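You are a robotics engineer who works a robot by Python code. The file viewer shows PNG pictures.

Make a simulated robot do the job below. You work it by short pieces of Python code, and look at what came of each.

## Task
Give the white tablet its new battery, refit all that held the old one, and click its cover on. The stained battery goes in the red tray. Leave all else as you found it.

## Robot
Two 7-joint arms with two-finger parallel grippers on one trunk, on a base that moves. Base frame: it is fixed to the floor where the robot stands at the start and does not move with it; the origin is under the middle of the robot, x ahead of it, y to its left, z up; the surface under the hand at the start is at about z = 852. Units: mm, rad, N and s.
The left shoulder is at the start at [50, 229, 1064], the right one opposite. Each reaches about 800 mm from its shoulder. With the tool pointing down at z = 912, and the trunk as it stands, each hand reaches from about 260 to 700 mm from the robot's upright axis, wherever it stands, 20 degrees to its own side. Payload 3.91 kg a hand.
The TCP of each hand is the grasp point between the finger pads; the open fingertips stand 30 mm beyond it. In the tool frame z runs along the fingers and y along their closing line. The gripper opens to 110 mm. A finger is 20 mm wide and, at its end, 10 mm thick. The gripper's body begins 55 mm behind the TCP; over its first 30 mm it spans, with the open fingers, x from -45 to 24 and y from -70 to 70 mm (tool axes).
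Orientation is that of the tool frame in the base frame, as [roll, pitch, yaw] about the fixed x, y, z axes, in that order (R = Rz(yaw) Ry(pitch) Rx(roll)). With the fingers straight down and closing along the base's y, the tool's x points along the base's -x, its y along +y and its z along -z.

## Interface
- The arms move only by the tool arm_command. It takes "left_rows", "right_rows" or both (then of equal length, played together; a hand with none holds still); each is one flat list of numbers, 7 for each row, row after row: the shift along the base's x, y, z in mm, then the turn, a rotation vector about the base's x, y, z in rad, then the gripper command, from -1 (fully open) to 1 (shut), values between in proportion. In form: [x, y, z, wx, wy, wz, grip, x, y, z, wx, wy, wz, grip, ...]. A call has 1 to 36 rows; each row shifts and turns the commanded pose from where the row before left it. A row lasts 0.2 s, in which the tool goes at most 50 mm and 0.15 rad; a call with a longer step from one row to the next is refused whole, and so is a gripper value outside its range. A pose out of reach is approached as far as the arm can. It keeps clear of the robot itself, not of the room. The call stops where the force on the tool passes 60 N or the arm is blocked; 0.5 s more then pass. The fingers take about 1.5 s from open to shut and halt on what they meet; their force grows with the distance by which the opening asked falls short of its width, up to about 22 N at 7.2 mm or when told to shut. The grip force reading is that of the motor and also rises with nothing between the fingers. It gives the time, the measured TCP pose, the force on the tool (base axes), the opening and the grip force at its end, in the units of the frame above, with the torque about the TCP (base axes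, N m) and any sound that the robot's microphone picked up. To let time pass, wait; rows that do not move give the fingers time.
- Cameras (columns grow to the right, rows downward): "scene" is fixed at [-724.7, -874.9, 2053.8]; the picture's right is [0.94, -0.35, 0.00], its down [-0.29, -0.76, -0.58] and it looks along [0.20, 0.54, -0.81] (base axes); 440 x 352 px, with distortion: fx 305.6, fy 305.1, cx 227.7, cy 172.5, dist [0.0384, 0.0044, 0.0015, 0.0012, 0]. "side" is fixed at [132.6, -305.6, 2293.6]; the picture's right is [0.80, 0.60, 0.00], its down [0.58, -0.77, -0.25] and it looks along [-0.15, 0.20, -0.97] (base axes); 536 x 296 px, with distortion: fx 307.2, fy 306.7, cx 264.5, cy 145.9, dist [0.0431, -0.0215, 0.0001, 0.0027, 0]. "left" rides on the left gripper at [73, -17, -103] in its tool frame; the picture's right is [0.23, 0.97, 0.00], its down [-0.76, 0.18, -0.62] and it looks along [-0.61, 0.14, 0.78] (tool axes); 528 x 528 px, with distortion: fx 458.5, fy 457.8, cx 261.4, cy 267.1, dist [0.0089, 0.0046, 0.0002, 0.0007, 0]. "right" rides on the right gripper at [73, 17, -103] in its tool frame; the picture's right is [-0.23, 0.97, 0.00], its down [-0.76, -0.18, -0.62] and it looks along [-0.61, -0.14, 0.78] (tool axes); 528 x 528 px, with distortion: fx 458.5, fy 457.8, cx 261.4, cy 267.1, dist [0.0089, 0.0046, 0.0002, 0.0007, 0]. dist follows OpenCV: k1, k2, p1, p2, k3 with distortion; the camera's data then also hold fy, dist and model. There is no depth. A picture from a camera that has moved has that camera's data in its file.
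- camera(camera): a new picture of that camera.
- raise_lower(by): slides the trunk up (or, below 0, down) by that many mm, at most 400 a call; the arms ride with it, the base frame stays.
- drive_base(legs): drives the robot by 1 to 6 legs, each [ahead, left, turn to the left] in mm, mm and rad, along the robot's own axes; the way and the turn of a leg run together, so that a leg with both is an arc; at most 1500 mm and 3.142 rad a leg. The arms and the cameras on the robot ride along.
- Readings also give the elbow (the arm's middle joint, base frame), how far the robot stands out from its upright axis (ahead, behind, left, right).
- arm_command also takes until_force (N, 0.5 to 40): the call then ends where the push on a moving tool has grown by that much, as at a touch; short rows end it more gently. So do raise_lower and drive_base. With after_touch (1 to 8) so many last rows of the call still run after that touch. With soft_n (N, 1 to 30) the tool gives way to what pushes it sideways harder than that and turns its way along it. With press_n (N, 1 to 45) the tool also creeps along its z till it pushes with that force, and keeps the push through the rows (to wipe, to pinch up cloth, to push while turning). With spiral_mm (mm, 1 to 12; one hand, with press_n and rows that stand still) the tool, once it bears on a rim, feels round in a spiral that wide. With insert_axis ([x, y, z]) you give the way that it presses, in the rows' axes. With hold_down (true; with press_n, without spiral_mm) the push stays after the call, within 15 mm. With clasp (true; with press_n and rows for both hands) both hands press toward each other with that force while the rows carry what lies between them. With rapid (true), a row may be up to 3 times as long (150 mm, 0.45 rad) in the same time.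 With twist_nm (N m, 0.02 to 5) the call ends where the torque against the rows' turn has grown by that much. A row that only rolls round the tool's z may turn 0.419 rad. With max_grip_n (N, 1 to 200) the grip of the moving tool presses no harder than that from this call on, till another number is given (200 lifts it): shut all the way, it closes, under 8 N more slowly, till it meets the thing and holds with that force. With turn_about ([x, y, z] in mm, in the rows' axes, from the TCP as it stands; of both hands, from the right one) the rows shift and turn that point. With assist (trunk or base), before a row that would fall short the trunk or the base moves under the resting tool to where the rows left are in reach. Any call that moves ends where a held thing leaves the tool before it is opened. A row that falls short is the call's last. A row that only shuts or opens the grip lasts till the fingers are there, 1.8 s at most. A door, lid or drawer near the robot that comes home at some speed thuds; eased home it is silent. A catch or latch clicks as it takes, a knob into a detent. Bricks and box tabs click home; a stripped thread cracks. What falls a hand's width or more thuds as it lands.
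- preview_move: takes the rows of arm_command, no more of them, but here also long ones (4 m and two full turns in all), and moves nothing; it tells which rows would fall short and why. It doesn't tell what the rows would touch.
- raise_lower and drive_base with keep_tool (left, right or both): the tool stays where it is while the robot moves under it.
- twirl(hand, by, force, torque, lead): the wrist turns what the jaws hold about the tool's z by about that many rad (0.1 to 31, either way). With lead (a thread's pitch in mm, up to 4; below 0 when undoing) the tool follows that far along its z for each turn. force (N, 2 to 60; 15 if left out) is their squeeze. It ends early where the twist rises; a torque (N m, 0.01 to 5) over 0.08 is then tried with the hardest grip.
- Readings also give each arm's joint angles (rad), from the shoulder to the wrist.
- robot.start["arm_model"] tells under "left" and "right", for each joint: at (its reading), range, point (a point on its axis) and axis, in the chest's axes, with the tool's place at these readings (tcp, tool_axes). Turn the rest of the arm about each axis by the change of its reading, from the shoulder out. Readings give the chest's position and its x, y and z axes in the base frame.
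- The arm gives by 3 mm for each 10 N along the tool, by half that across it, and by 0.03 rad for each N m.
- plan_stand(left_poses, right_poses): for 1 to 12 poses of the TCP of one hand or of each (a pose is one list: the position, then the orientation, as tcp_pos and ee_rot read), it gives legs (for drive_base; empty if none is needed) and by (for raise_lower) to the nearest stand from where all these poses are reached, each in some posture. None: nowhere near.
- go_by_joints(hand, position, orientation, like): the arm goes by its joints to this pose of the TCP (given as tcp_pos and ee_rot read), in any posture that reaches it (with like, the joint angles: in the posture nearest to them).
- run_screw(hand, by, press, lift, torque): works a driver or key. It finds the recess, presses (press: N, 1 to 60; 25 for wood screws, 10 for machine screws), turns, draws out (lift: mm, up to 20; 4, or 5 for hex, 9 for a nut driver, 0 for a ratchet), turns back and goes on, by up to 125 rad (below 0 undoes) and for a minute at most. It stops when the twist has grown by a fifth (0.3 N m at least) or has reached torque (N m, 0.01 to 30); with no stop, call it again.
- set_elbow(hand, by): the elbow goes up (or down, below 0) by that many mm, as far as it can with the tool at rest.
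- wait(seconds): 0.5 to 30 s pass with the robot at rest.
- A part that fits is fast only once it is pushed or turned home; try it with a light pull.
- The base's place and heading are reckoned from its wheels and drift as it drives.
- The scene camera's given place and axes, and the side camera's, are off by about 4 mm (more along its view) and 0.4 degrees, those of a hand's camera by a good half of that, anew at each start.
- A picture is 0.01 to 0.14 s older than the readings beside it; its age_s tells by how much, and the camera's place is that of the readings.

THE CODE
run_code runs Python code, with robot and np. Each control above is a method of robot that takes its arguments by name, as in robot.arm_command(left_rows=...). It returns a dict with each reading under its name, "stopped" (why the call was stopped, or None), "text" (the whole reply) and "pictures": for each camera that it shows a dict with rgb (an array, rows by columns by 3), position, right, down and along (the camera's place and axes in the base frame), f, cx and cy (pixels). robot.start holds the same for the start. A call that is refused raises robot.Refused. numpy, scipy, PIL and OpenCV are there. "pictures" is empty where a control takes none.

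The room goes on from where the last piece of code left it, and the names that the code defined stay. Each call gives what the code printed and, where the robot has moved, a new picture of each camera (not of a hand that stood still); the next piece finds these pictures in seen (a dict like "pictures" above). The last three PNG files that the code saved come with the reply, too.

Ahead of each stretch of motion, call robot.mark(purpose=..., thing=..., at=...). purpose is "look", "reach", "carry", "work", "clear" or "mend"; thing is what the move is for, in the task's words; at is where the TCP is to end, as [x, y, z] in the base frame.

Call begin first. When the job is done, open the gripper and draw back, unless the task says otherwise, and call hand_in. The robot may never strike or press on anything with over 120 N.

Request:
begin()

```text
The code runs in /workdir/runs/start0.
clock: 0.0
left_tcp_pos: [494.5, 112.8, 1045.5]
left_ee_rot: [-3.141, 0.001, 3.141]
left_wrist_force: [0.0, 0.0, 0.0]
left_wrist_torque: [-0.01, -0.01, 0.01]
left_grip_width: 110.2
left_grasp_force: 0.1
left_joint angles: [1.719, 0.421, -1.237, 1.417, -1.489, 1.979, -2.107]
left_elbow: [334.8, 340.6, 1115.2]
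right_tcp_pos: [375.0, -180.9, 1090.4]
right_ee_rot: [3.141, 0.0, -3.141]
right_wrist_force: [0.5, 0.2, -0.3]
right_wrist_torque: [0.0, -0.02, -0.02]
right_grip_width: 110.1
right_grasp_force: 0.2
right_joint angles: [1.888, 0.764, -1.234, 1.878, -1.148, 2.011, -1.892]
right_elbow: [274.4, -428.3, 1147.4]
trunk travel left (down, up): [-284.0, 219.0]
robot x, y, heading: [4.4, -3.2, -0.006]
stands out: [540.0, 295.0, 409.0, 498.0]
chest position: [0.1, -0.1, 1064.8]
chest axes: [[1.0, 0.0, 0.0], [0.0, 1.0, 0.0], [0.0, 0.0, 1.0]]
at 0 s; pictures: scene, right, left, side
```

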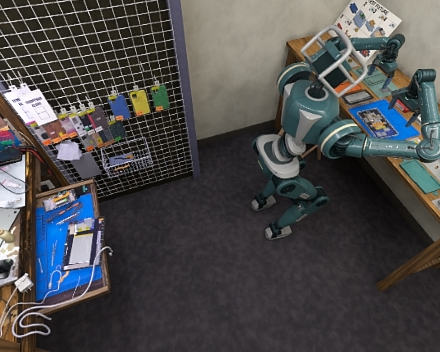

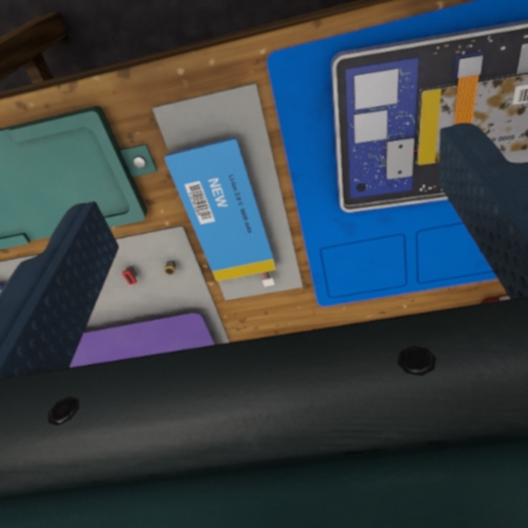

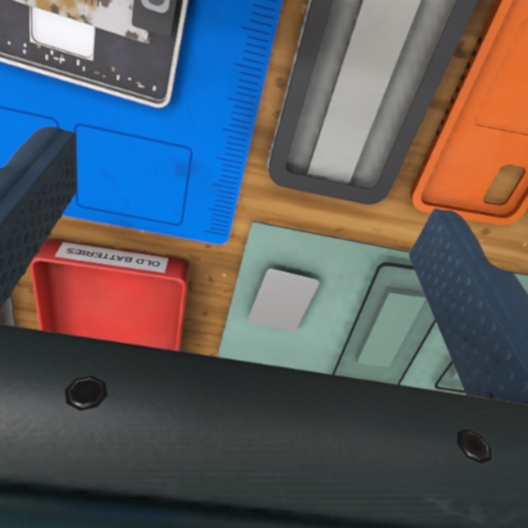

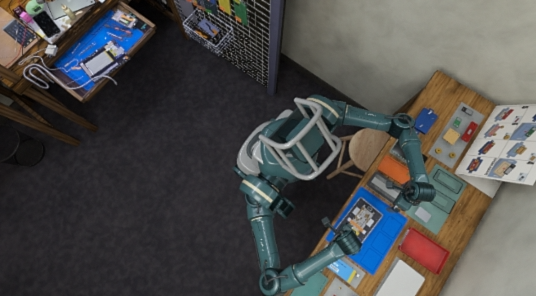

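```python
from PIL import Image
import cv2, json
print(robot.start.keys())
P=robot.start['pictures']
for k,v in P.items():
    print(k,{a:b for a,b in v.items() if a!='rgb'})
def sv(p,name,box=None,s=3):
    im=Image.fromarray(np.array(p['rgb']).astype(np.uint8))
    if box: im=im.crop(box)
    im=im.resize((int(im.width*s),int(im.height*s)),Image.LANCZOS); im.save(name)
sv(P['side'],'a.png',(290,110,490,296),6)
sv(P['scene'],'b.png',(310,30,440,210),6)
sv(P['right'],'c.png',None,2.2)
print(robot.start['arm_model'])
```

```text
dict_keys(['stopped', 'text', 'clock', 'left_tcp_pos', 'left_ee_rot', 'left_wrist_force', 'left_wrist_torque', 'left_grip_width', 'left_grasp_force', 'left_joint angles', 'left_elbow', 'right_tcp_pos', 'right_ee_rot', 'right_wrist_force', 'right_wrist_torque', 'right_grip_width', 'right_grasp_force', 'right_joint angles', 'right_elbow', 'trunk travel left (down, up)', 'robot x, y, heading', 'stands out', 'chest position', 'chest axes', 'pictures', 'arm_model'])
scene {'position': array([-724.7, -874.9, 2053.8]), 'right': array([ 0.9358, -0.3525,  0.    ]), 'down': array([-0.2868, -0.7613, -0.5816]), 'along': array([ 0.205 ,  0.5443, -0.8135]), 'f': 305.6, 'cx': 227.7, 'cy': 172.5, 'fy': 305.1, 'dist': array([0.0384, 0.0044, 0.0015, 0.0012, 0.    ]), 'model': 'radial', 'age_s': 0.093}
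right {'position': array([ 300.6, -163.3, 1192.7]), 'right': array([2.266e-01, 9.739e-01, 4.000e-04]), 'down': array([ 0.7614, -0.1774,  0.6235]), 'along': array([ 0.6073, -0.1411, -0.7819]), 'f': 458.5, 'cx': 261.4, 'cy': 267.1, 'fy': 457.8, 'dist': array([0.0089, 0.0046, 0.0002, 0.0007, 0.    ]), 'model': 'radial', 'age_s': 0.097}
left {'position': array([ 421. ,   94.8, 1146.1]), 'right': array([-2.276e-01,  9.738e-01,  1.000e-04]), 'down': array([0.7613, 0.1778, 0.6236]), 'along': array([ 0.6072,  0.142 , -0.7818]), 'f': 458.5, 'cx': 261.4, 'cy': 267.1, 'fy': 457.8, 'dist': array([0.0089, 0.0046, 0.0002, 0.0007, 0.    ]), 'model': 'radial', 'age_s': 0.105}
side {'position': array([ 132.6, -305.6, 2293.6]), 'right': array([0.7986, 0.6019, 0.    ]), 'down': array([ 0.5822, -0.7725, -0.2537]), 'along': array([-0.1527,  0.2026, -0.9673]), 'f': 307.2, 'cx': 264.5, 'cy': 145.9, 'fy': 306.7, 'dist': array([ 0.0431, -0.0215,  0.0001,  0.0027,  0.    ]), 'model': 'radial', 'age_s': 0.105}
{'left': {'at': [1.71897, 0.42132, -1.23726, 1.41738, -1.48877, 1.97903, -2.10591], 'range': [[-1.15192, 2.96706], [-0.40143, 2.56563], [-2.56563, 2.56563], [0.03491, 2.51327], [-2.86234, 2.86234], [-2.00713, 2.00713], [-3.00197, 3.00197]], 'point': [[50.0, 164.6, 0.0], [50.0, 229.0, 0.0], [133.9, 267.0, 12.5], [336.5, 338.6, 49.4], [398.2, 273.5, 89.0], [493.6, 112.4, 170.0], [493.6, 112.4, 115.0]], 'axis': [[0.0, -1.0, 0.0], [-0.1477, 0.0, 0.989], [-0.9025, -0.409, -0.1348], [0.272, -0.2988, -0.9147], [-0.4679, 0.7896, -0.397], [0.8603, 0.5097, -0.0002], [0.0001, 0.0002, 1.0]], 'slides': [False, False, False, False, False, False, False], 'tcp': [493.6, 112.4, -20.0], 'tool_axes': [[-1.0, 0.0001, 0.0001], [0.0001, 1.0, -0.0002], [-0.0001, -0.0002, -1.0]]}, 'right': {'at': [1.88897, 0.76393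, -1.23465, 1.87745, -1.14773, 2.00992, -1.89211], 'range': [[-1.15192, 2.96706], [-0.40143, 2.56563], [-2.56563, 2.56563], [0.03491, 2.51327], [-2.86234, 2.86234], [-2.00713, 2.00713], [-3.00197, 3.00197]], 'point': [[50.0, -164.6, 0.0], [50.0, -229.0, 0.0], [113.8, -293.3, 21.0], [273.0, -429.8, 80.4], [316.6, -356.4, 128.6], [374.9, -181.3, 215.4], [374.9, -181.3, 160.4]], 'axis': [[0.0, -1.0, 0.0], [0.3128, 0.0, -0.9498], [0.6859, -0.6917, 0.2259], [-0.512, -0.2382, 0.8253], [0.2859, 0.8587, 0.4253], [-0.9488, 0.3159, 0.0], [0.0, 0.0001, -1.0]], 'slides': [False, False, False, False, False, False, False], 'tcp': [374.9, -181.2, 25.4], 'tool_axes': [[-1.0, 0.0, 0.0], [0.0, 1.0, 0.0001], [0.0, 0.0001, -1.0]]}}
at 0 s; pictures: a.png, b.png, c.png
```

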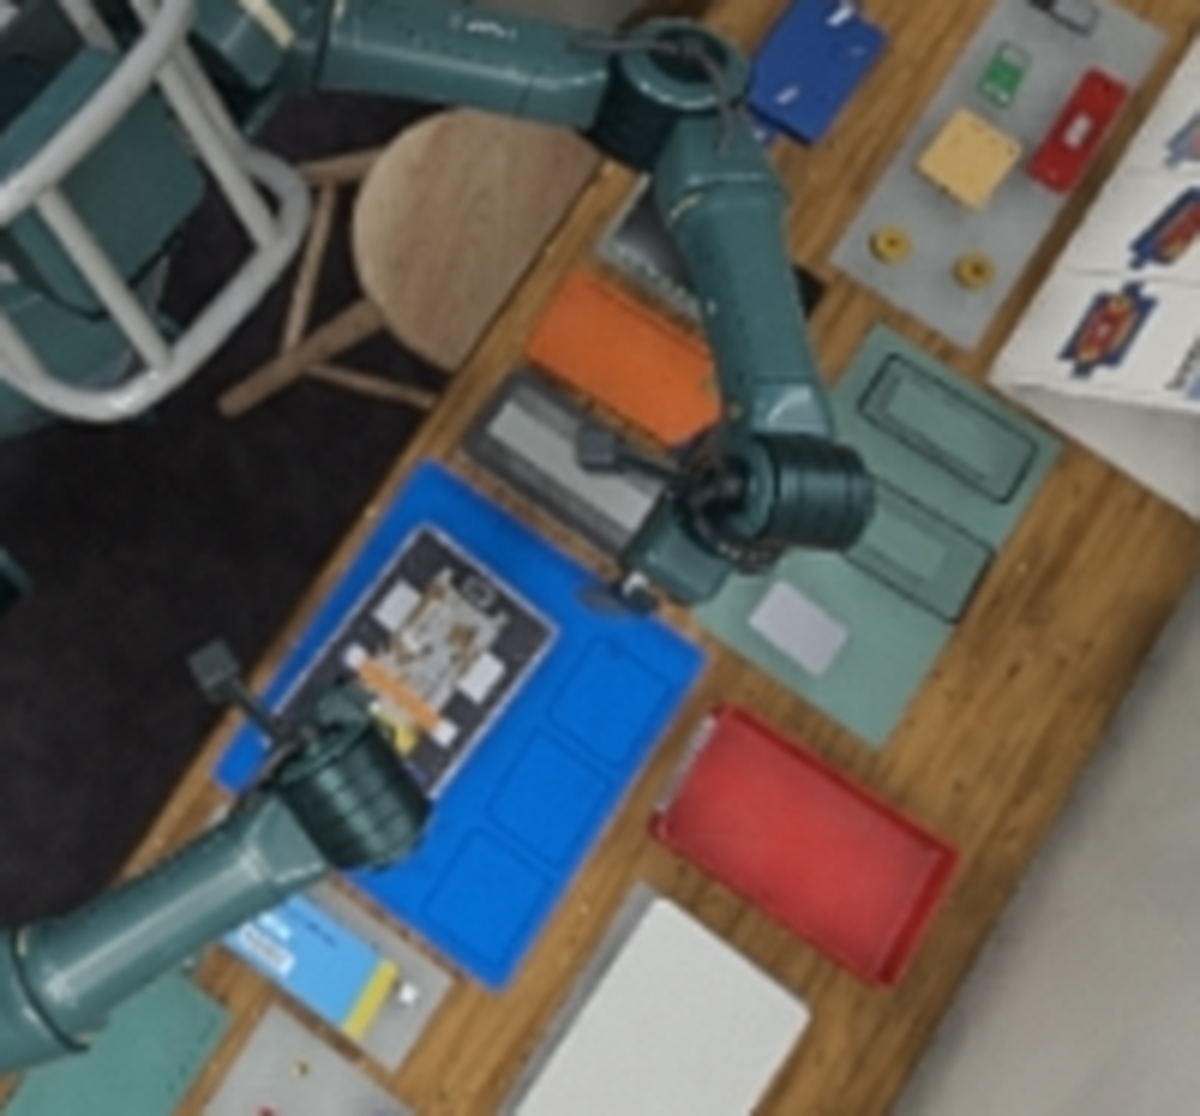

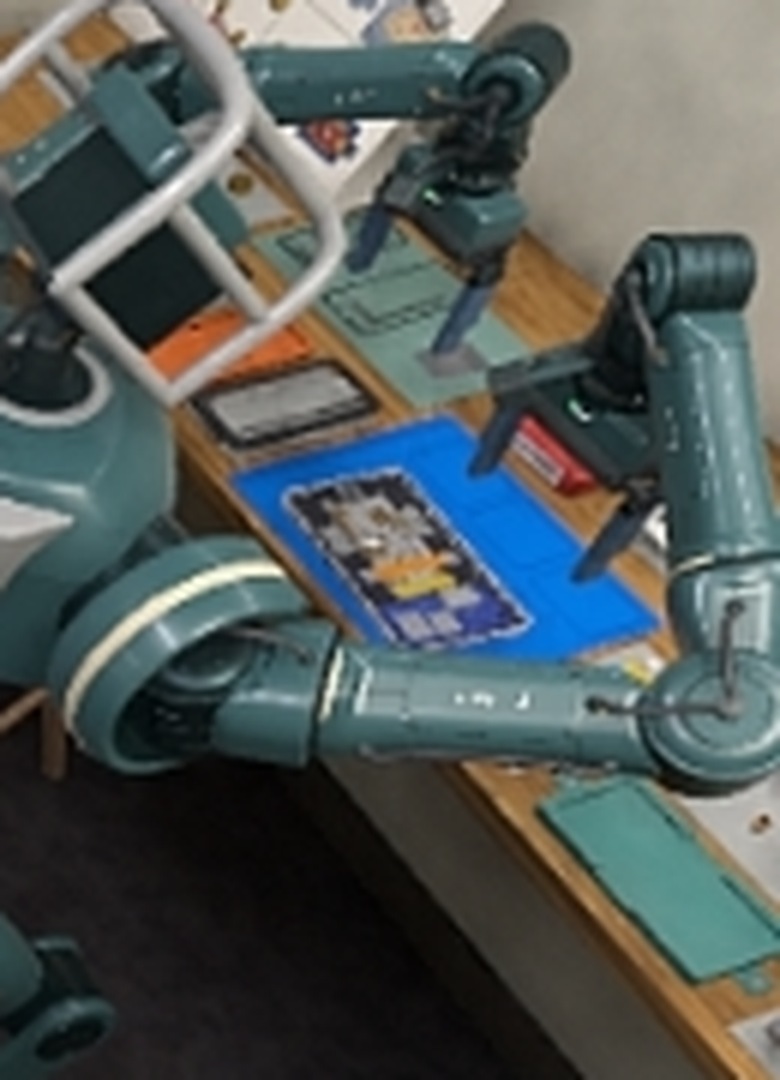

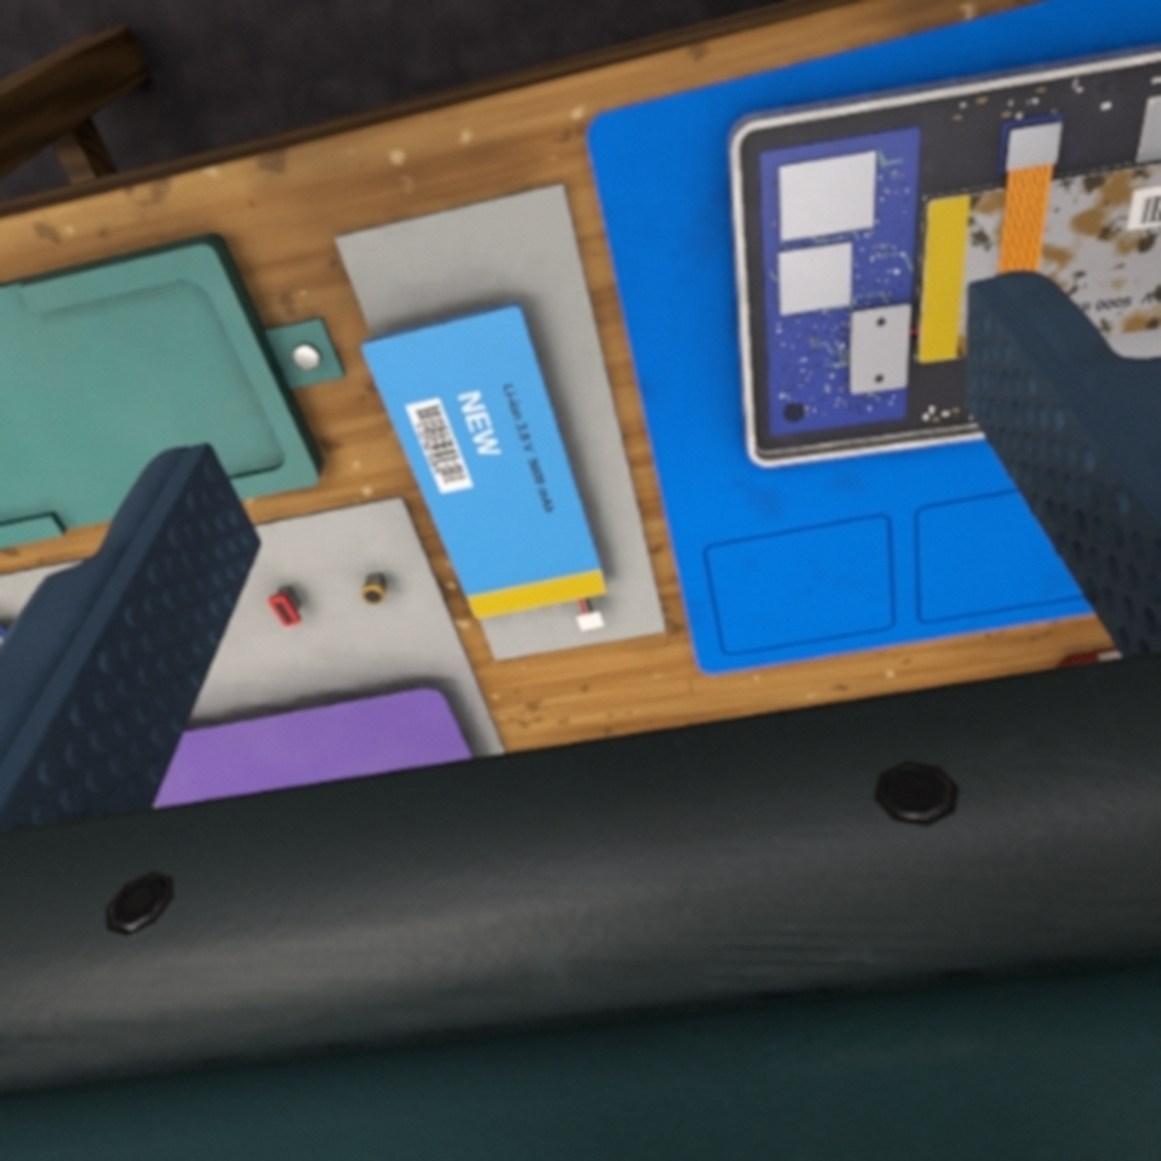

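```python
from scipy.spatial.transform import Rotation as Rot
from PIL import ImageDraw
def proj(p,X):
    X=np.atleast_2d(np.array(X,float))-p['position']
    c=np.stack([X@p['right'],X@p['down'],X@p['along']],-1)
    x=c[:,0]/c[:,2]; y=c[:,1]/c[:,2]
    k1,k2,p1,p2,k3=p['dist']; r2=x*x+y*y
    rad=1+k1*r2+k2*r2**2+k3*r2**3
    xd=x*rad+2*p1*x*y+p2*(r2+2*x*x); yd=y*rad+p1*(r2+2*y*y)+2*p2*x*y
    return np.stack([p['f']*xd+p['cx'],p['fy']*yd+p['cy']],-1)
def ray(p,u,v):
    K=np.array([[p['f'],0,p['cx']],[0,p['fy'],p['cy']],[0,0,1]])
    x,y=cv2.undistortPoints(np.array([[[u,v]]],float),K,np.array(p['dist'],float))[0,0]
    d=x*p['right']+y*p['down']+p['along']; return d/np.linalg.norm(d)
def bp(p,u,v,z):
    d=ray(p,u,v); t=(z-p['position'][2])/d[2]; return p['position']+t*d
def tri(obs):
    A=np.zeros((3,3));b=np.zeros(3)
    for p,u,v in obs:
        d=ray(p,u,v);M=np.eye(3)-np.outer(d,d);A+=M;b+=M@p['position']
    X=np.linalg.solve(A,b)
    return X,[np.round(proj(p,X)[0]-[u,v],1) for p,u,v in obs]
def ortho(p,x0,x1,y0,y1,z,s=3,name=None,grid=20,ret=False):
    # picture up = +x, left = +y
    H=int((x1-x0)*s);W=int((y1-y0)*s)
    xs=x1-(np.arange(H)+.5)/s; ys=y1-(np.arange(W)+.5)/s
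    Y,X=np.meshgrid(ys,xs)
    uv=proj(p,np.stack([X.ravel(),Y.ravel(),np.full(X.size,z)],-1)).reshape(H,W,2).astype(np.float32)
    o=cv2.remap(np.array(p['rgb']).astype(np.uint8),uv[...,0],uv[...,1],cv2.INTER_CUBIC)
    if ret: return o
    im=Image.fromarray(o);d=ImageDraw.Draw(im,'RGBA')
    if grid:
        for x in np.arange(np.ceil(x0/grid)*grid,x1,grid):
            d.line([(0,(x1-x)*s),(W,(x1-x)*s)],fill=(0,255,0,60)); d.text((2,(x1-x)*s),f'{x:.0f}',fill=(255,255,0))
        for y in np.arange(np.ceil(y0/grid)*grid,y1,grid):
            d.line([((y1-y)*s,0),((y1-y)*s,H)],fill=(0,255,0,60)); d.text(((y1-y)*s+2,2),f'{y:.0f}',fill=(255,255,0))
    if name: im.save(name)
    return im
ortho(P['side'],230,830,-450,350,855,1.5,'a.png',50)
ortho(P['right'],250,550,-330,70,860,3,'b.png')
ortho(P['left'],330,680,-100,300,860,3,'c.png')
```

```text
at 0 s; pictures: a.png, b.png, c.png
```

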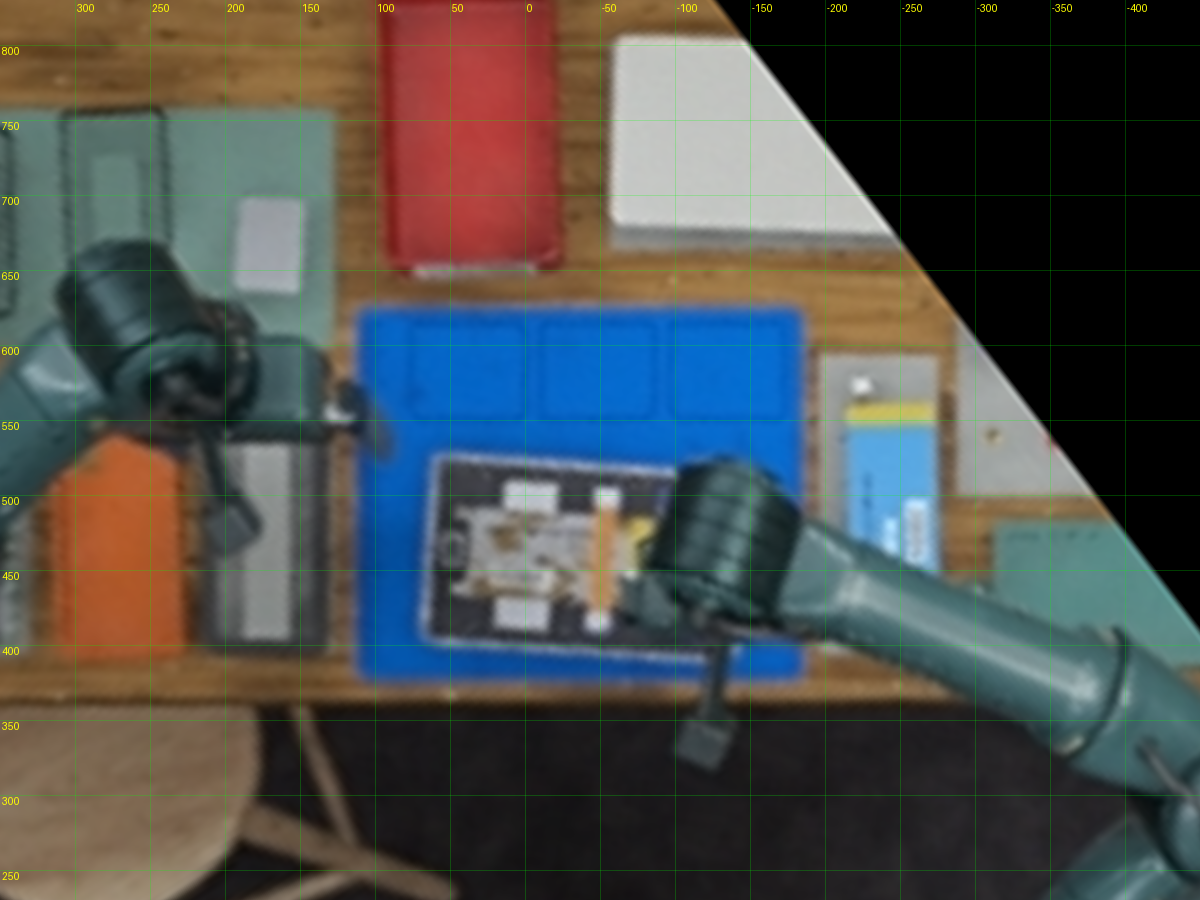

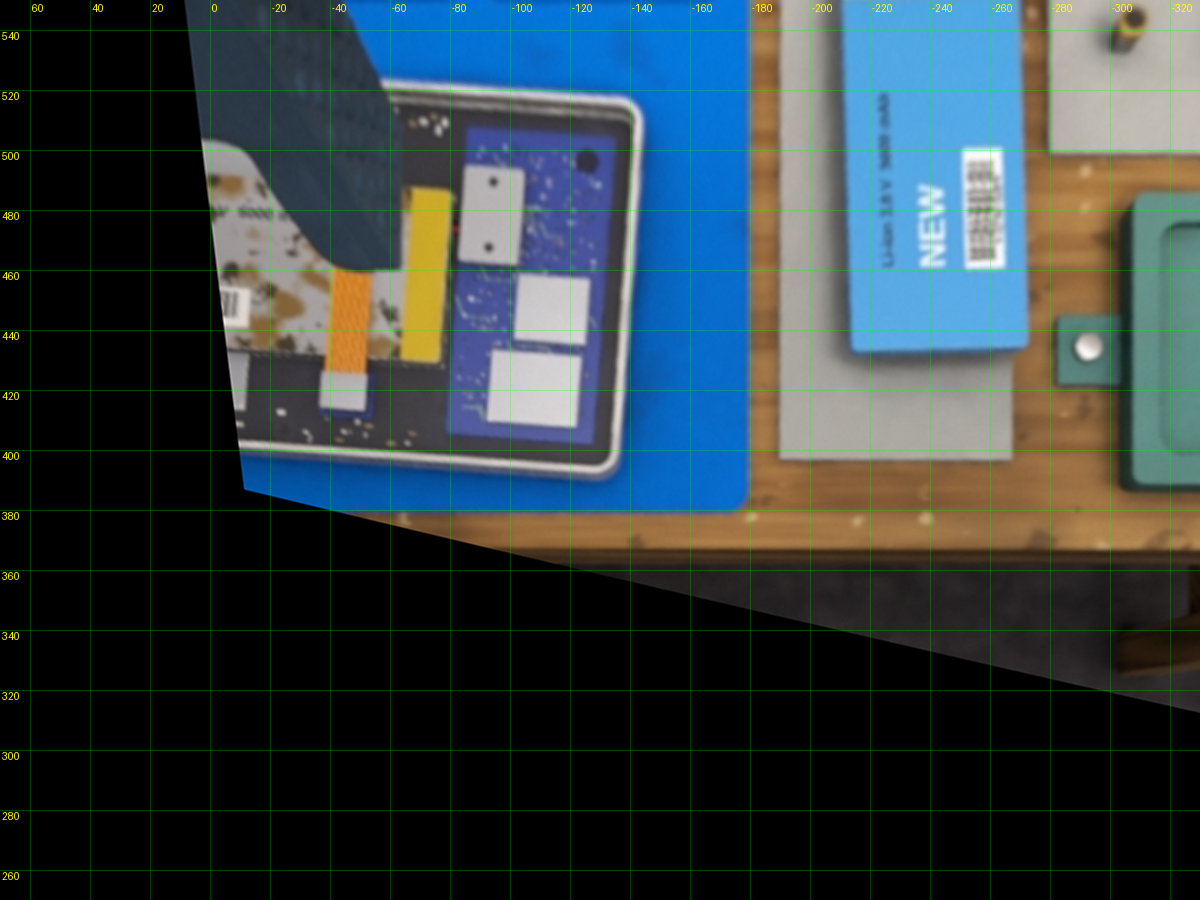

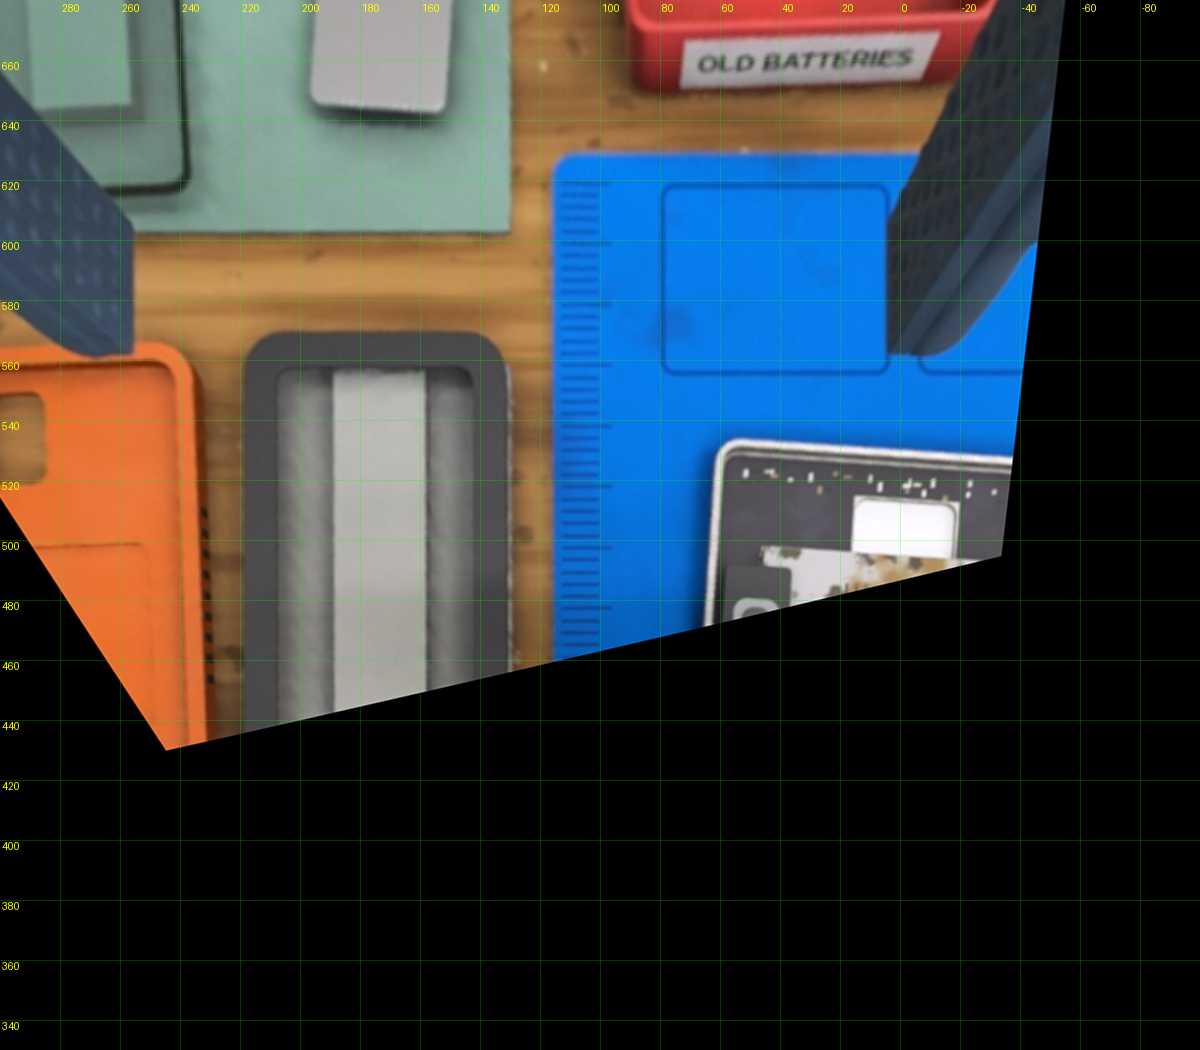

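```python
S={'last':robot.start,'grip':{'left':-1.0,'right':-1.0}}
LOG=[]
def Rof(rpy): return Rot.from_euler('xyz',rpy)
R0=Rot.from_matrix(np.diag([-1.,1,-1]))
def Rdown(yaw_deg): return Rot.from_euler('z',np.radians(yaw_deg))*R0
def pose(h): r=S['last']; return np.array(r[h+'_tcp_pos'],float),Rof(r[h+'_ee_rot'])
def g_of(w): return float(np.clip(1-w/55.,-1,1))
def brief(r,hs=('left','right')):
    for h in hs:
        Rr=Rof(r[h+'_ee_rot'])*R0.inv()
        print(h,'pos',r[h+'_tcp_pos'],'rot(deg)',np.round(Rr.as_euler('xyz',degrees=True),2),'F',r[h+'_wrist_force'],'T',r[h+'_wrist_torque'],'w',r[h+'_grip_width'],'gf',r[h+'_grasp_force'])
    ex=[l for l in r['text'].split('\n') if not l.startswith(('left_','right_','trunk travel','robot x','stands out','chest','clock'))]
    print('t',r['clock'],'stopped',r['stopped'],ex)
def mkrows(h,wps,p0=None,R_0=None,g0=None):
    # wps: (pos, R or None, width or None, step mm/row)
    p,R=pose(h)
    if p0 is not None: p=np.array(p0,float)
    if R_0 is not None: R=R_0
    g=S['grip'][h] if g0 is None else g0; rows=[]
    for (q,Rq,w,st) in wps:
        q=p if q is None else np.array(q,float); Rq=R if Rq is None else Rq; gq=g if w is None else g_of(w)
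        rv=(Rq*R.inv()).as_rotvec()
        n=max(1,int(np.ceil(np.linalg.norm(q-p)/st-1e-6)),int(np.ceil(np.linalg.norm(rv)/0.14)))
        for i in range(n): rows.append(list((q-p)/n)+list(rv/n)+[g+(gq-g)*(i+1)/n])
        p,R,g=q,Rq,gq
    return rows
def send(h,rows,quiet=False,**kw):
    assert len(rows)<=36,len(rows)
    r=robot.arm_command(**{h+'_rows':[float(x) for row in rows for x in row]},**kw)
    S['last']=r; S['grip'][h]=rows[-1][6]; LOG.append(r)
    if not quiet: brief(r,(h,))
    return r
def move(h,wps,**kw): return send(h,mkrows(h,wps),**kw)
def prev(h,wps):
    rows=mkrows(h,wps); r=robot.preview_move(**{h+'_rows':[float(x) for row in rows for x in row]}); print(len(rows),r['text'])
def cam(n):
    r=robot.camera(camera=n); return r['pictures'][n]
def camavg(n,k=4):
    ps=[cam(n) for _ in range(k)]; p=dict(ps[-1]); p['rgb']=np.mean([np.array(q['rgb'],float) for q in ps],0); return p
PIC={}
PIC['r0']=camavg('right');PIC['l0']=camavg('left');PIC['side0']=camavg('side');PIC['scene0']=camavg('scene')
print(np.abs(PIC['r0']['rgb']-cam('right')['rgb']).mean())
prev('right',[([430,-60,985],Rdown(-4),None,30)])
robot.mark(purpose='reach',thing='plate over the battery plug',at=[430,-60,985])
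r=move('right',[([430,-60,985],Rdown(-4),None,25)])
print(r['pictures'].keys())
PIC['r1']=camavg('right')
sv(PIC['r1'],'a.png',(0,0,528,350),2.6)
ortho(PIC['r1'],385,545,-150,80,862,6,'b.png',10)
```

```text
0.8469759144475053
6 every row is in reach
right pos [428.2, -61.3, 982.7] rot(deg) [-0.15 -0.06 -3.87] F [0.0, -0.3, 0.4] T [0.0, 0.01, 0.0] w 110.1 gf 0.1
t 1.9 stopped None ["right joints allow a turn about the tool's z of: [5.236, -1.222]"]
dict_keys([])
at 2 s; pictures: scene, right, side, a.png, b.png
```

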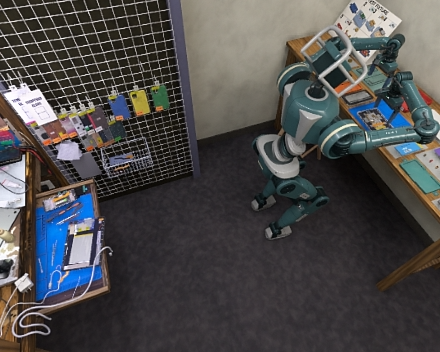

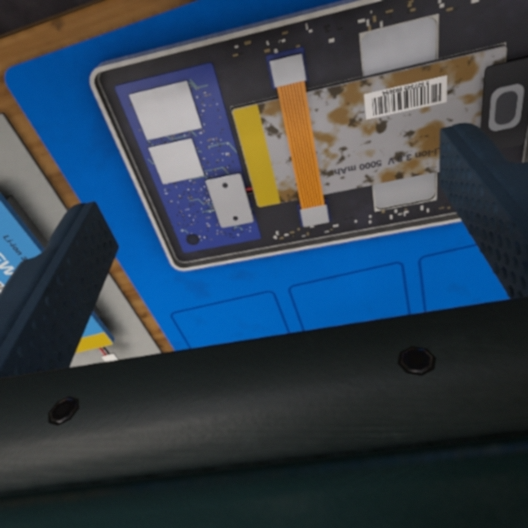

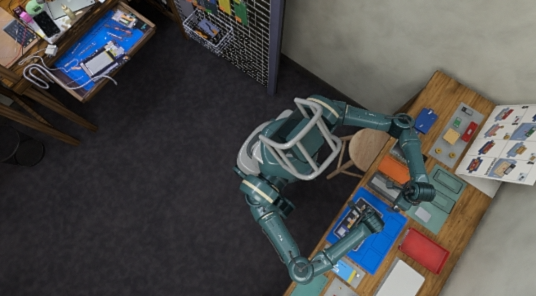

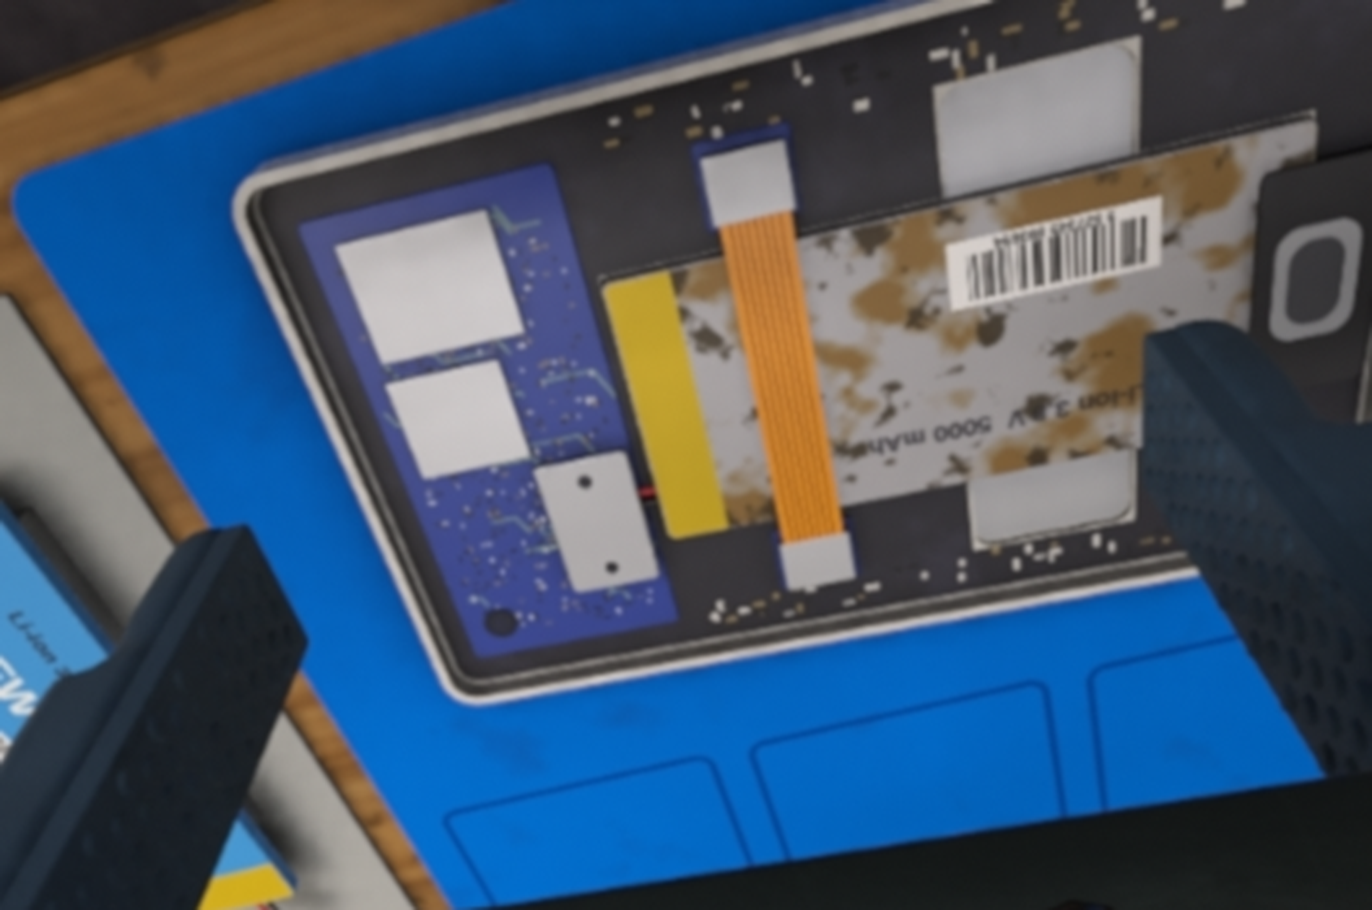

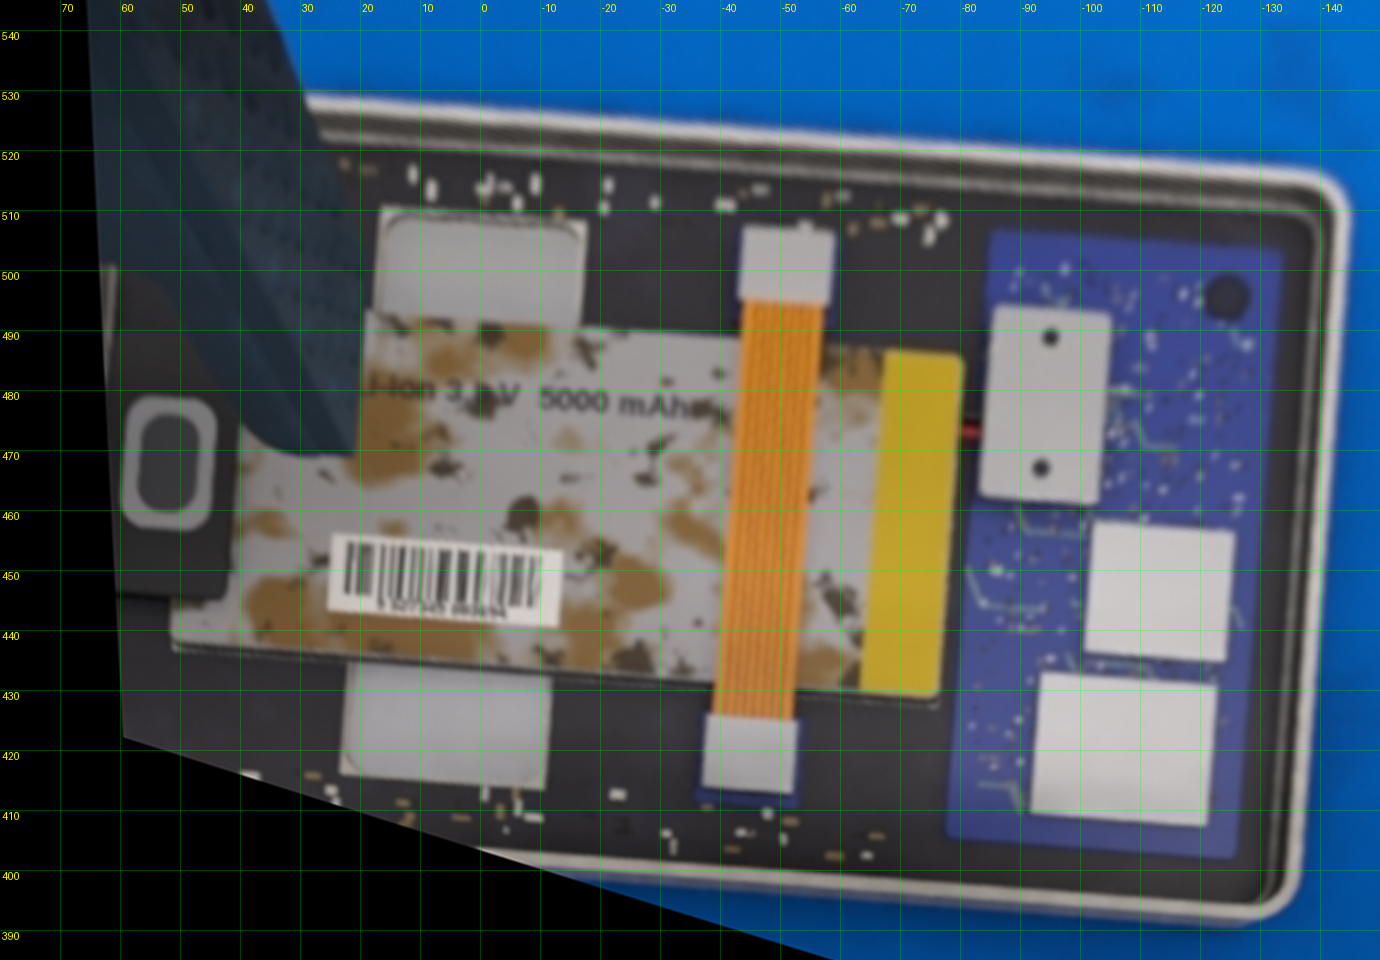

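```python
def sweep(pa,pb,x0,x1,y0,y1,zs=np.arange(848,880,0.5),blur=1.0,m=3):
    best=[]
    for z in [862]:
        a=ortho(pa,x0,x1,y0,y1,z,6,ret=True).astype(np.float32); b=ortho(pb,x0-m,x1+m,y0-m,y1+m,z,6,ret=True).astype(np.float32)
        c=cv2.matchTemplate(b,a,cv2.TM_CCOEFF_NORMED); i,j=np.unravel_index(c.argmax(),c.shape)
        di=dj=0
        if 0<i<c.shape[0]-1 and 0<j<c.shape[1]-1:
            di=.5*(c[i-1,j]-c[i+1,j])/(c[i-1,j]-2*c[i,j]+c[i+1,j]); dj=.5*(c[i,j-1]-c[i,j+1])/(c[i,j-1]-2*c[i,j]+c[i,j+1])
        A=np.array([(x0+x1)/2,(y0+y1)/2,z]); B=A+[m-(i+di)/6,m-(j+dj)/6,0]
        ua=proj(pa,A)[0];ub=proj(pb,B)[0]
        X,res=tri([(pa,*ua),(pb,*ub)])
        return np.round(X,1),res,round(float(c.max()),2)
for n,b in dict(plate=(458,497,-108,-81),hole1=(485,493,-99,-91),hole2=(463,471,-97,-89),chip1=(432,460,-128,-98),chip2=(405,435,-125,-89),plugN=(408,430,-56,-34),yellow=(426,460,-80,-60),corner=(388,410,-140,-120),cornerF=(500,522,-148,-125),smd=(400,416,-70,-18),smdF=(503,514,-80,-66),stain=(436,458,-36,-12),matc=(372,395,-185,-165),matl=(548,575,-175,-150),screw=(490,502,-130,-118)).items():
    print(n,sweep(PIC['r1'],PIC['r0'],*b,m=5))
sv(PIC['r1'],'a.png',(180,140,350,260),8)
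sv(PIC['r1'],'b.png',(240,0,528,170),5)
sv(PIC['l0'],'c.png',(0,0,220,130),6)
```

```text
plate (array([477.5, -94.6, 861.7]), [array([-0.1, -0.3]), array([-0.1,  0.2])], 0.98)
hole1 (array([488.5, -94.9, 862.3]), [array([-0.1, -0.4]), array([-0. ,  0.3])], 0.98)
hole2 (array([466.7, -92.9, 862.2]), [array([-0.1, -0.4]), array([-0.1,  0.3])], 0.99)
chip1 (array([ 446.8, -113.8,  859.6]), [array([-0. , -0.3]), array([-0.1,  0.2])], 0.99)
chip2 (array([ 420.5, -107.7,  859.5]), [array([-0. , -0.4]), array([-0.1,  0.2])], 0.98)
plugN (array([419. , -45. , 861.1]), [array([-0. , -0.6]), array([-0.2,  0.4])], 0.97)
yellow (array([443.5, -70.2, 860.1]), [array([-0.1, -0.5]), array([-0.1,  0.3])], 0.98)
corner (array([ 398.8, -129.8,  862.3]), [array([-0. , -0.2]), array([-0.1,  0.2])], 0.91)
cornerF (array([ 509.9, -135.9,  863.3]), [array([-0.1, -0.3]), array([-0. ,  0.2])], 0.97)
smd (array([408.9, -44.1, 858.1]), [array([ 0., -0.]), array([-0.1,  0. ])], 0.92)
smdF (array([511.1, -73.7, 857.7]), [array([-0.1, -0.4]), array([-0. ,  0.3])], 0.97)
stain (array([447.5, -23.9, 860.2]), [array([-0. , -0.5]), array([-0.1,  0.3])], 0.99)
matc (array([ 384.4, -180.5,  852.8]), [array([-0.1, -0.4]), array([-0.1,  0.3])], 0.54)
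matl (array([ 568.1, -166.7,  854.4]), [array([-0.1, -0.4]), array([0. , 0.3])], 0.98)
screw (array([ 497.7, -125.2,  858.9]), [array([-0.1, -0.4]), array([-0. ,  0.2])], 0.98)
at 2 s; pictures: a.png, b.png, c.png
```

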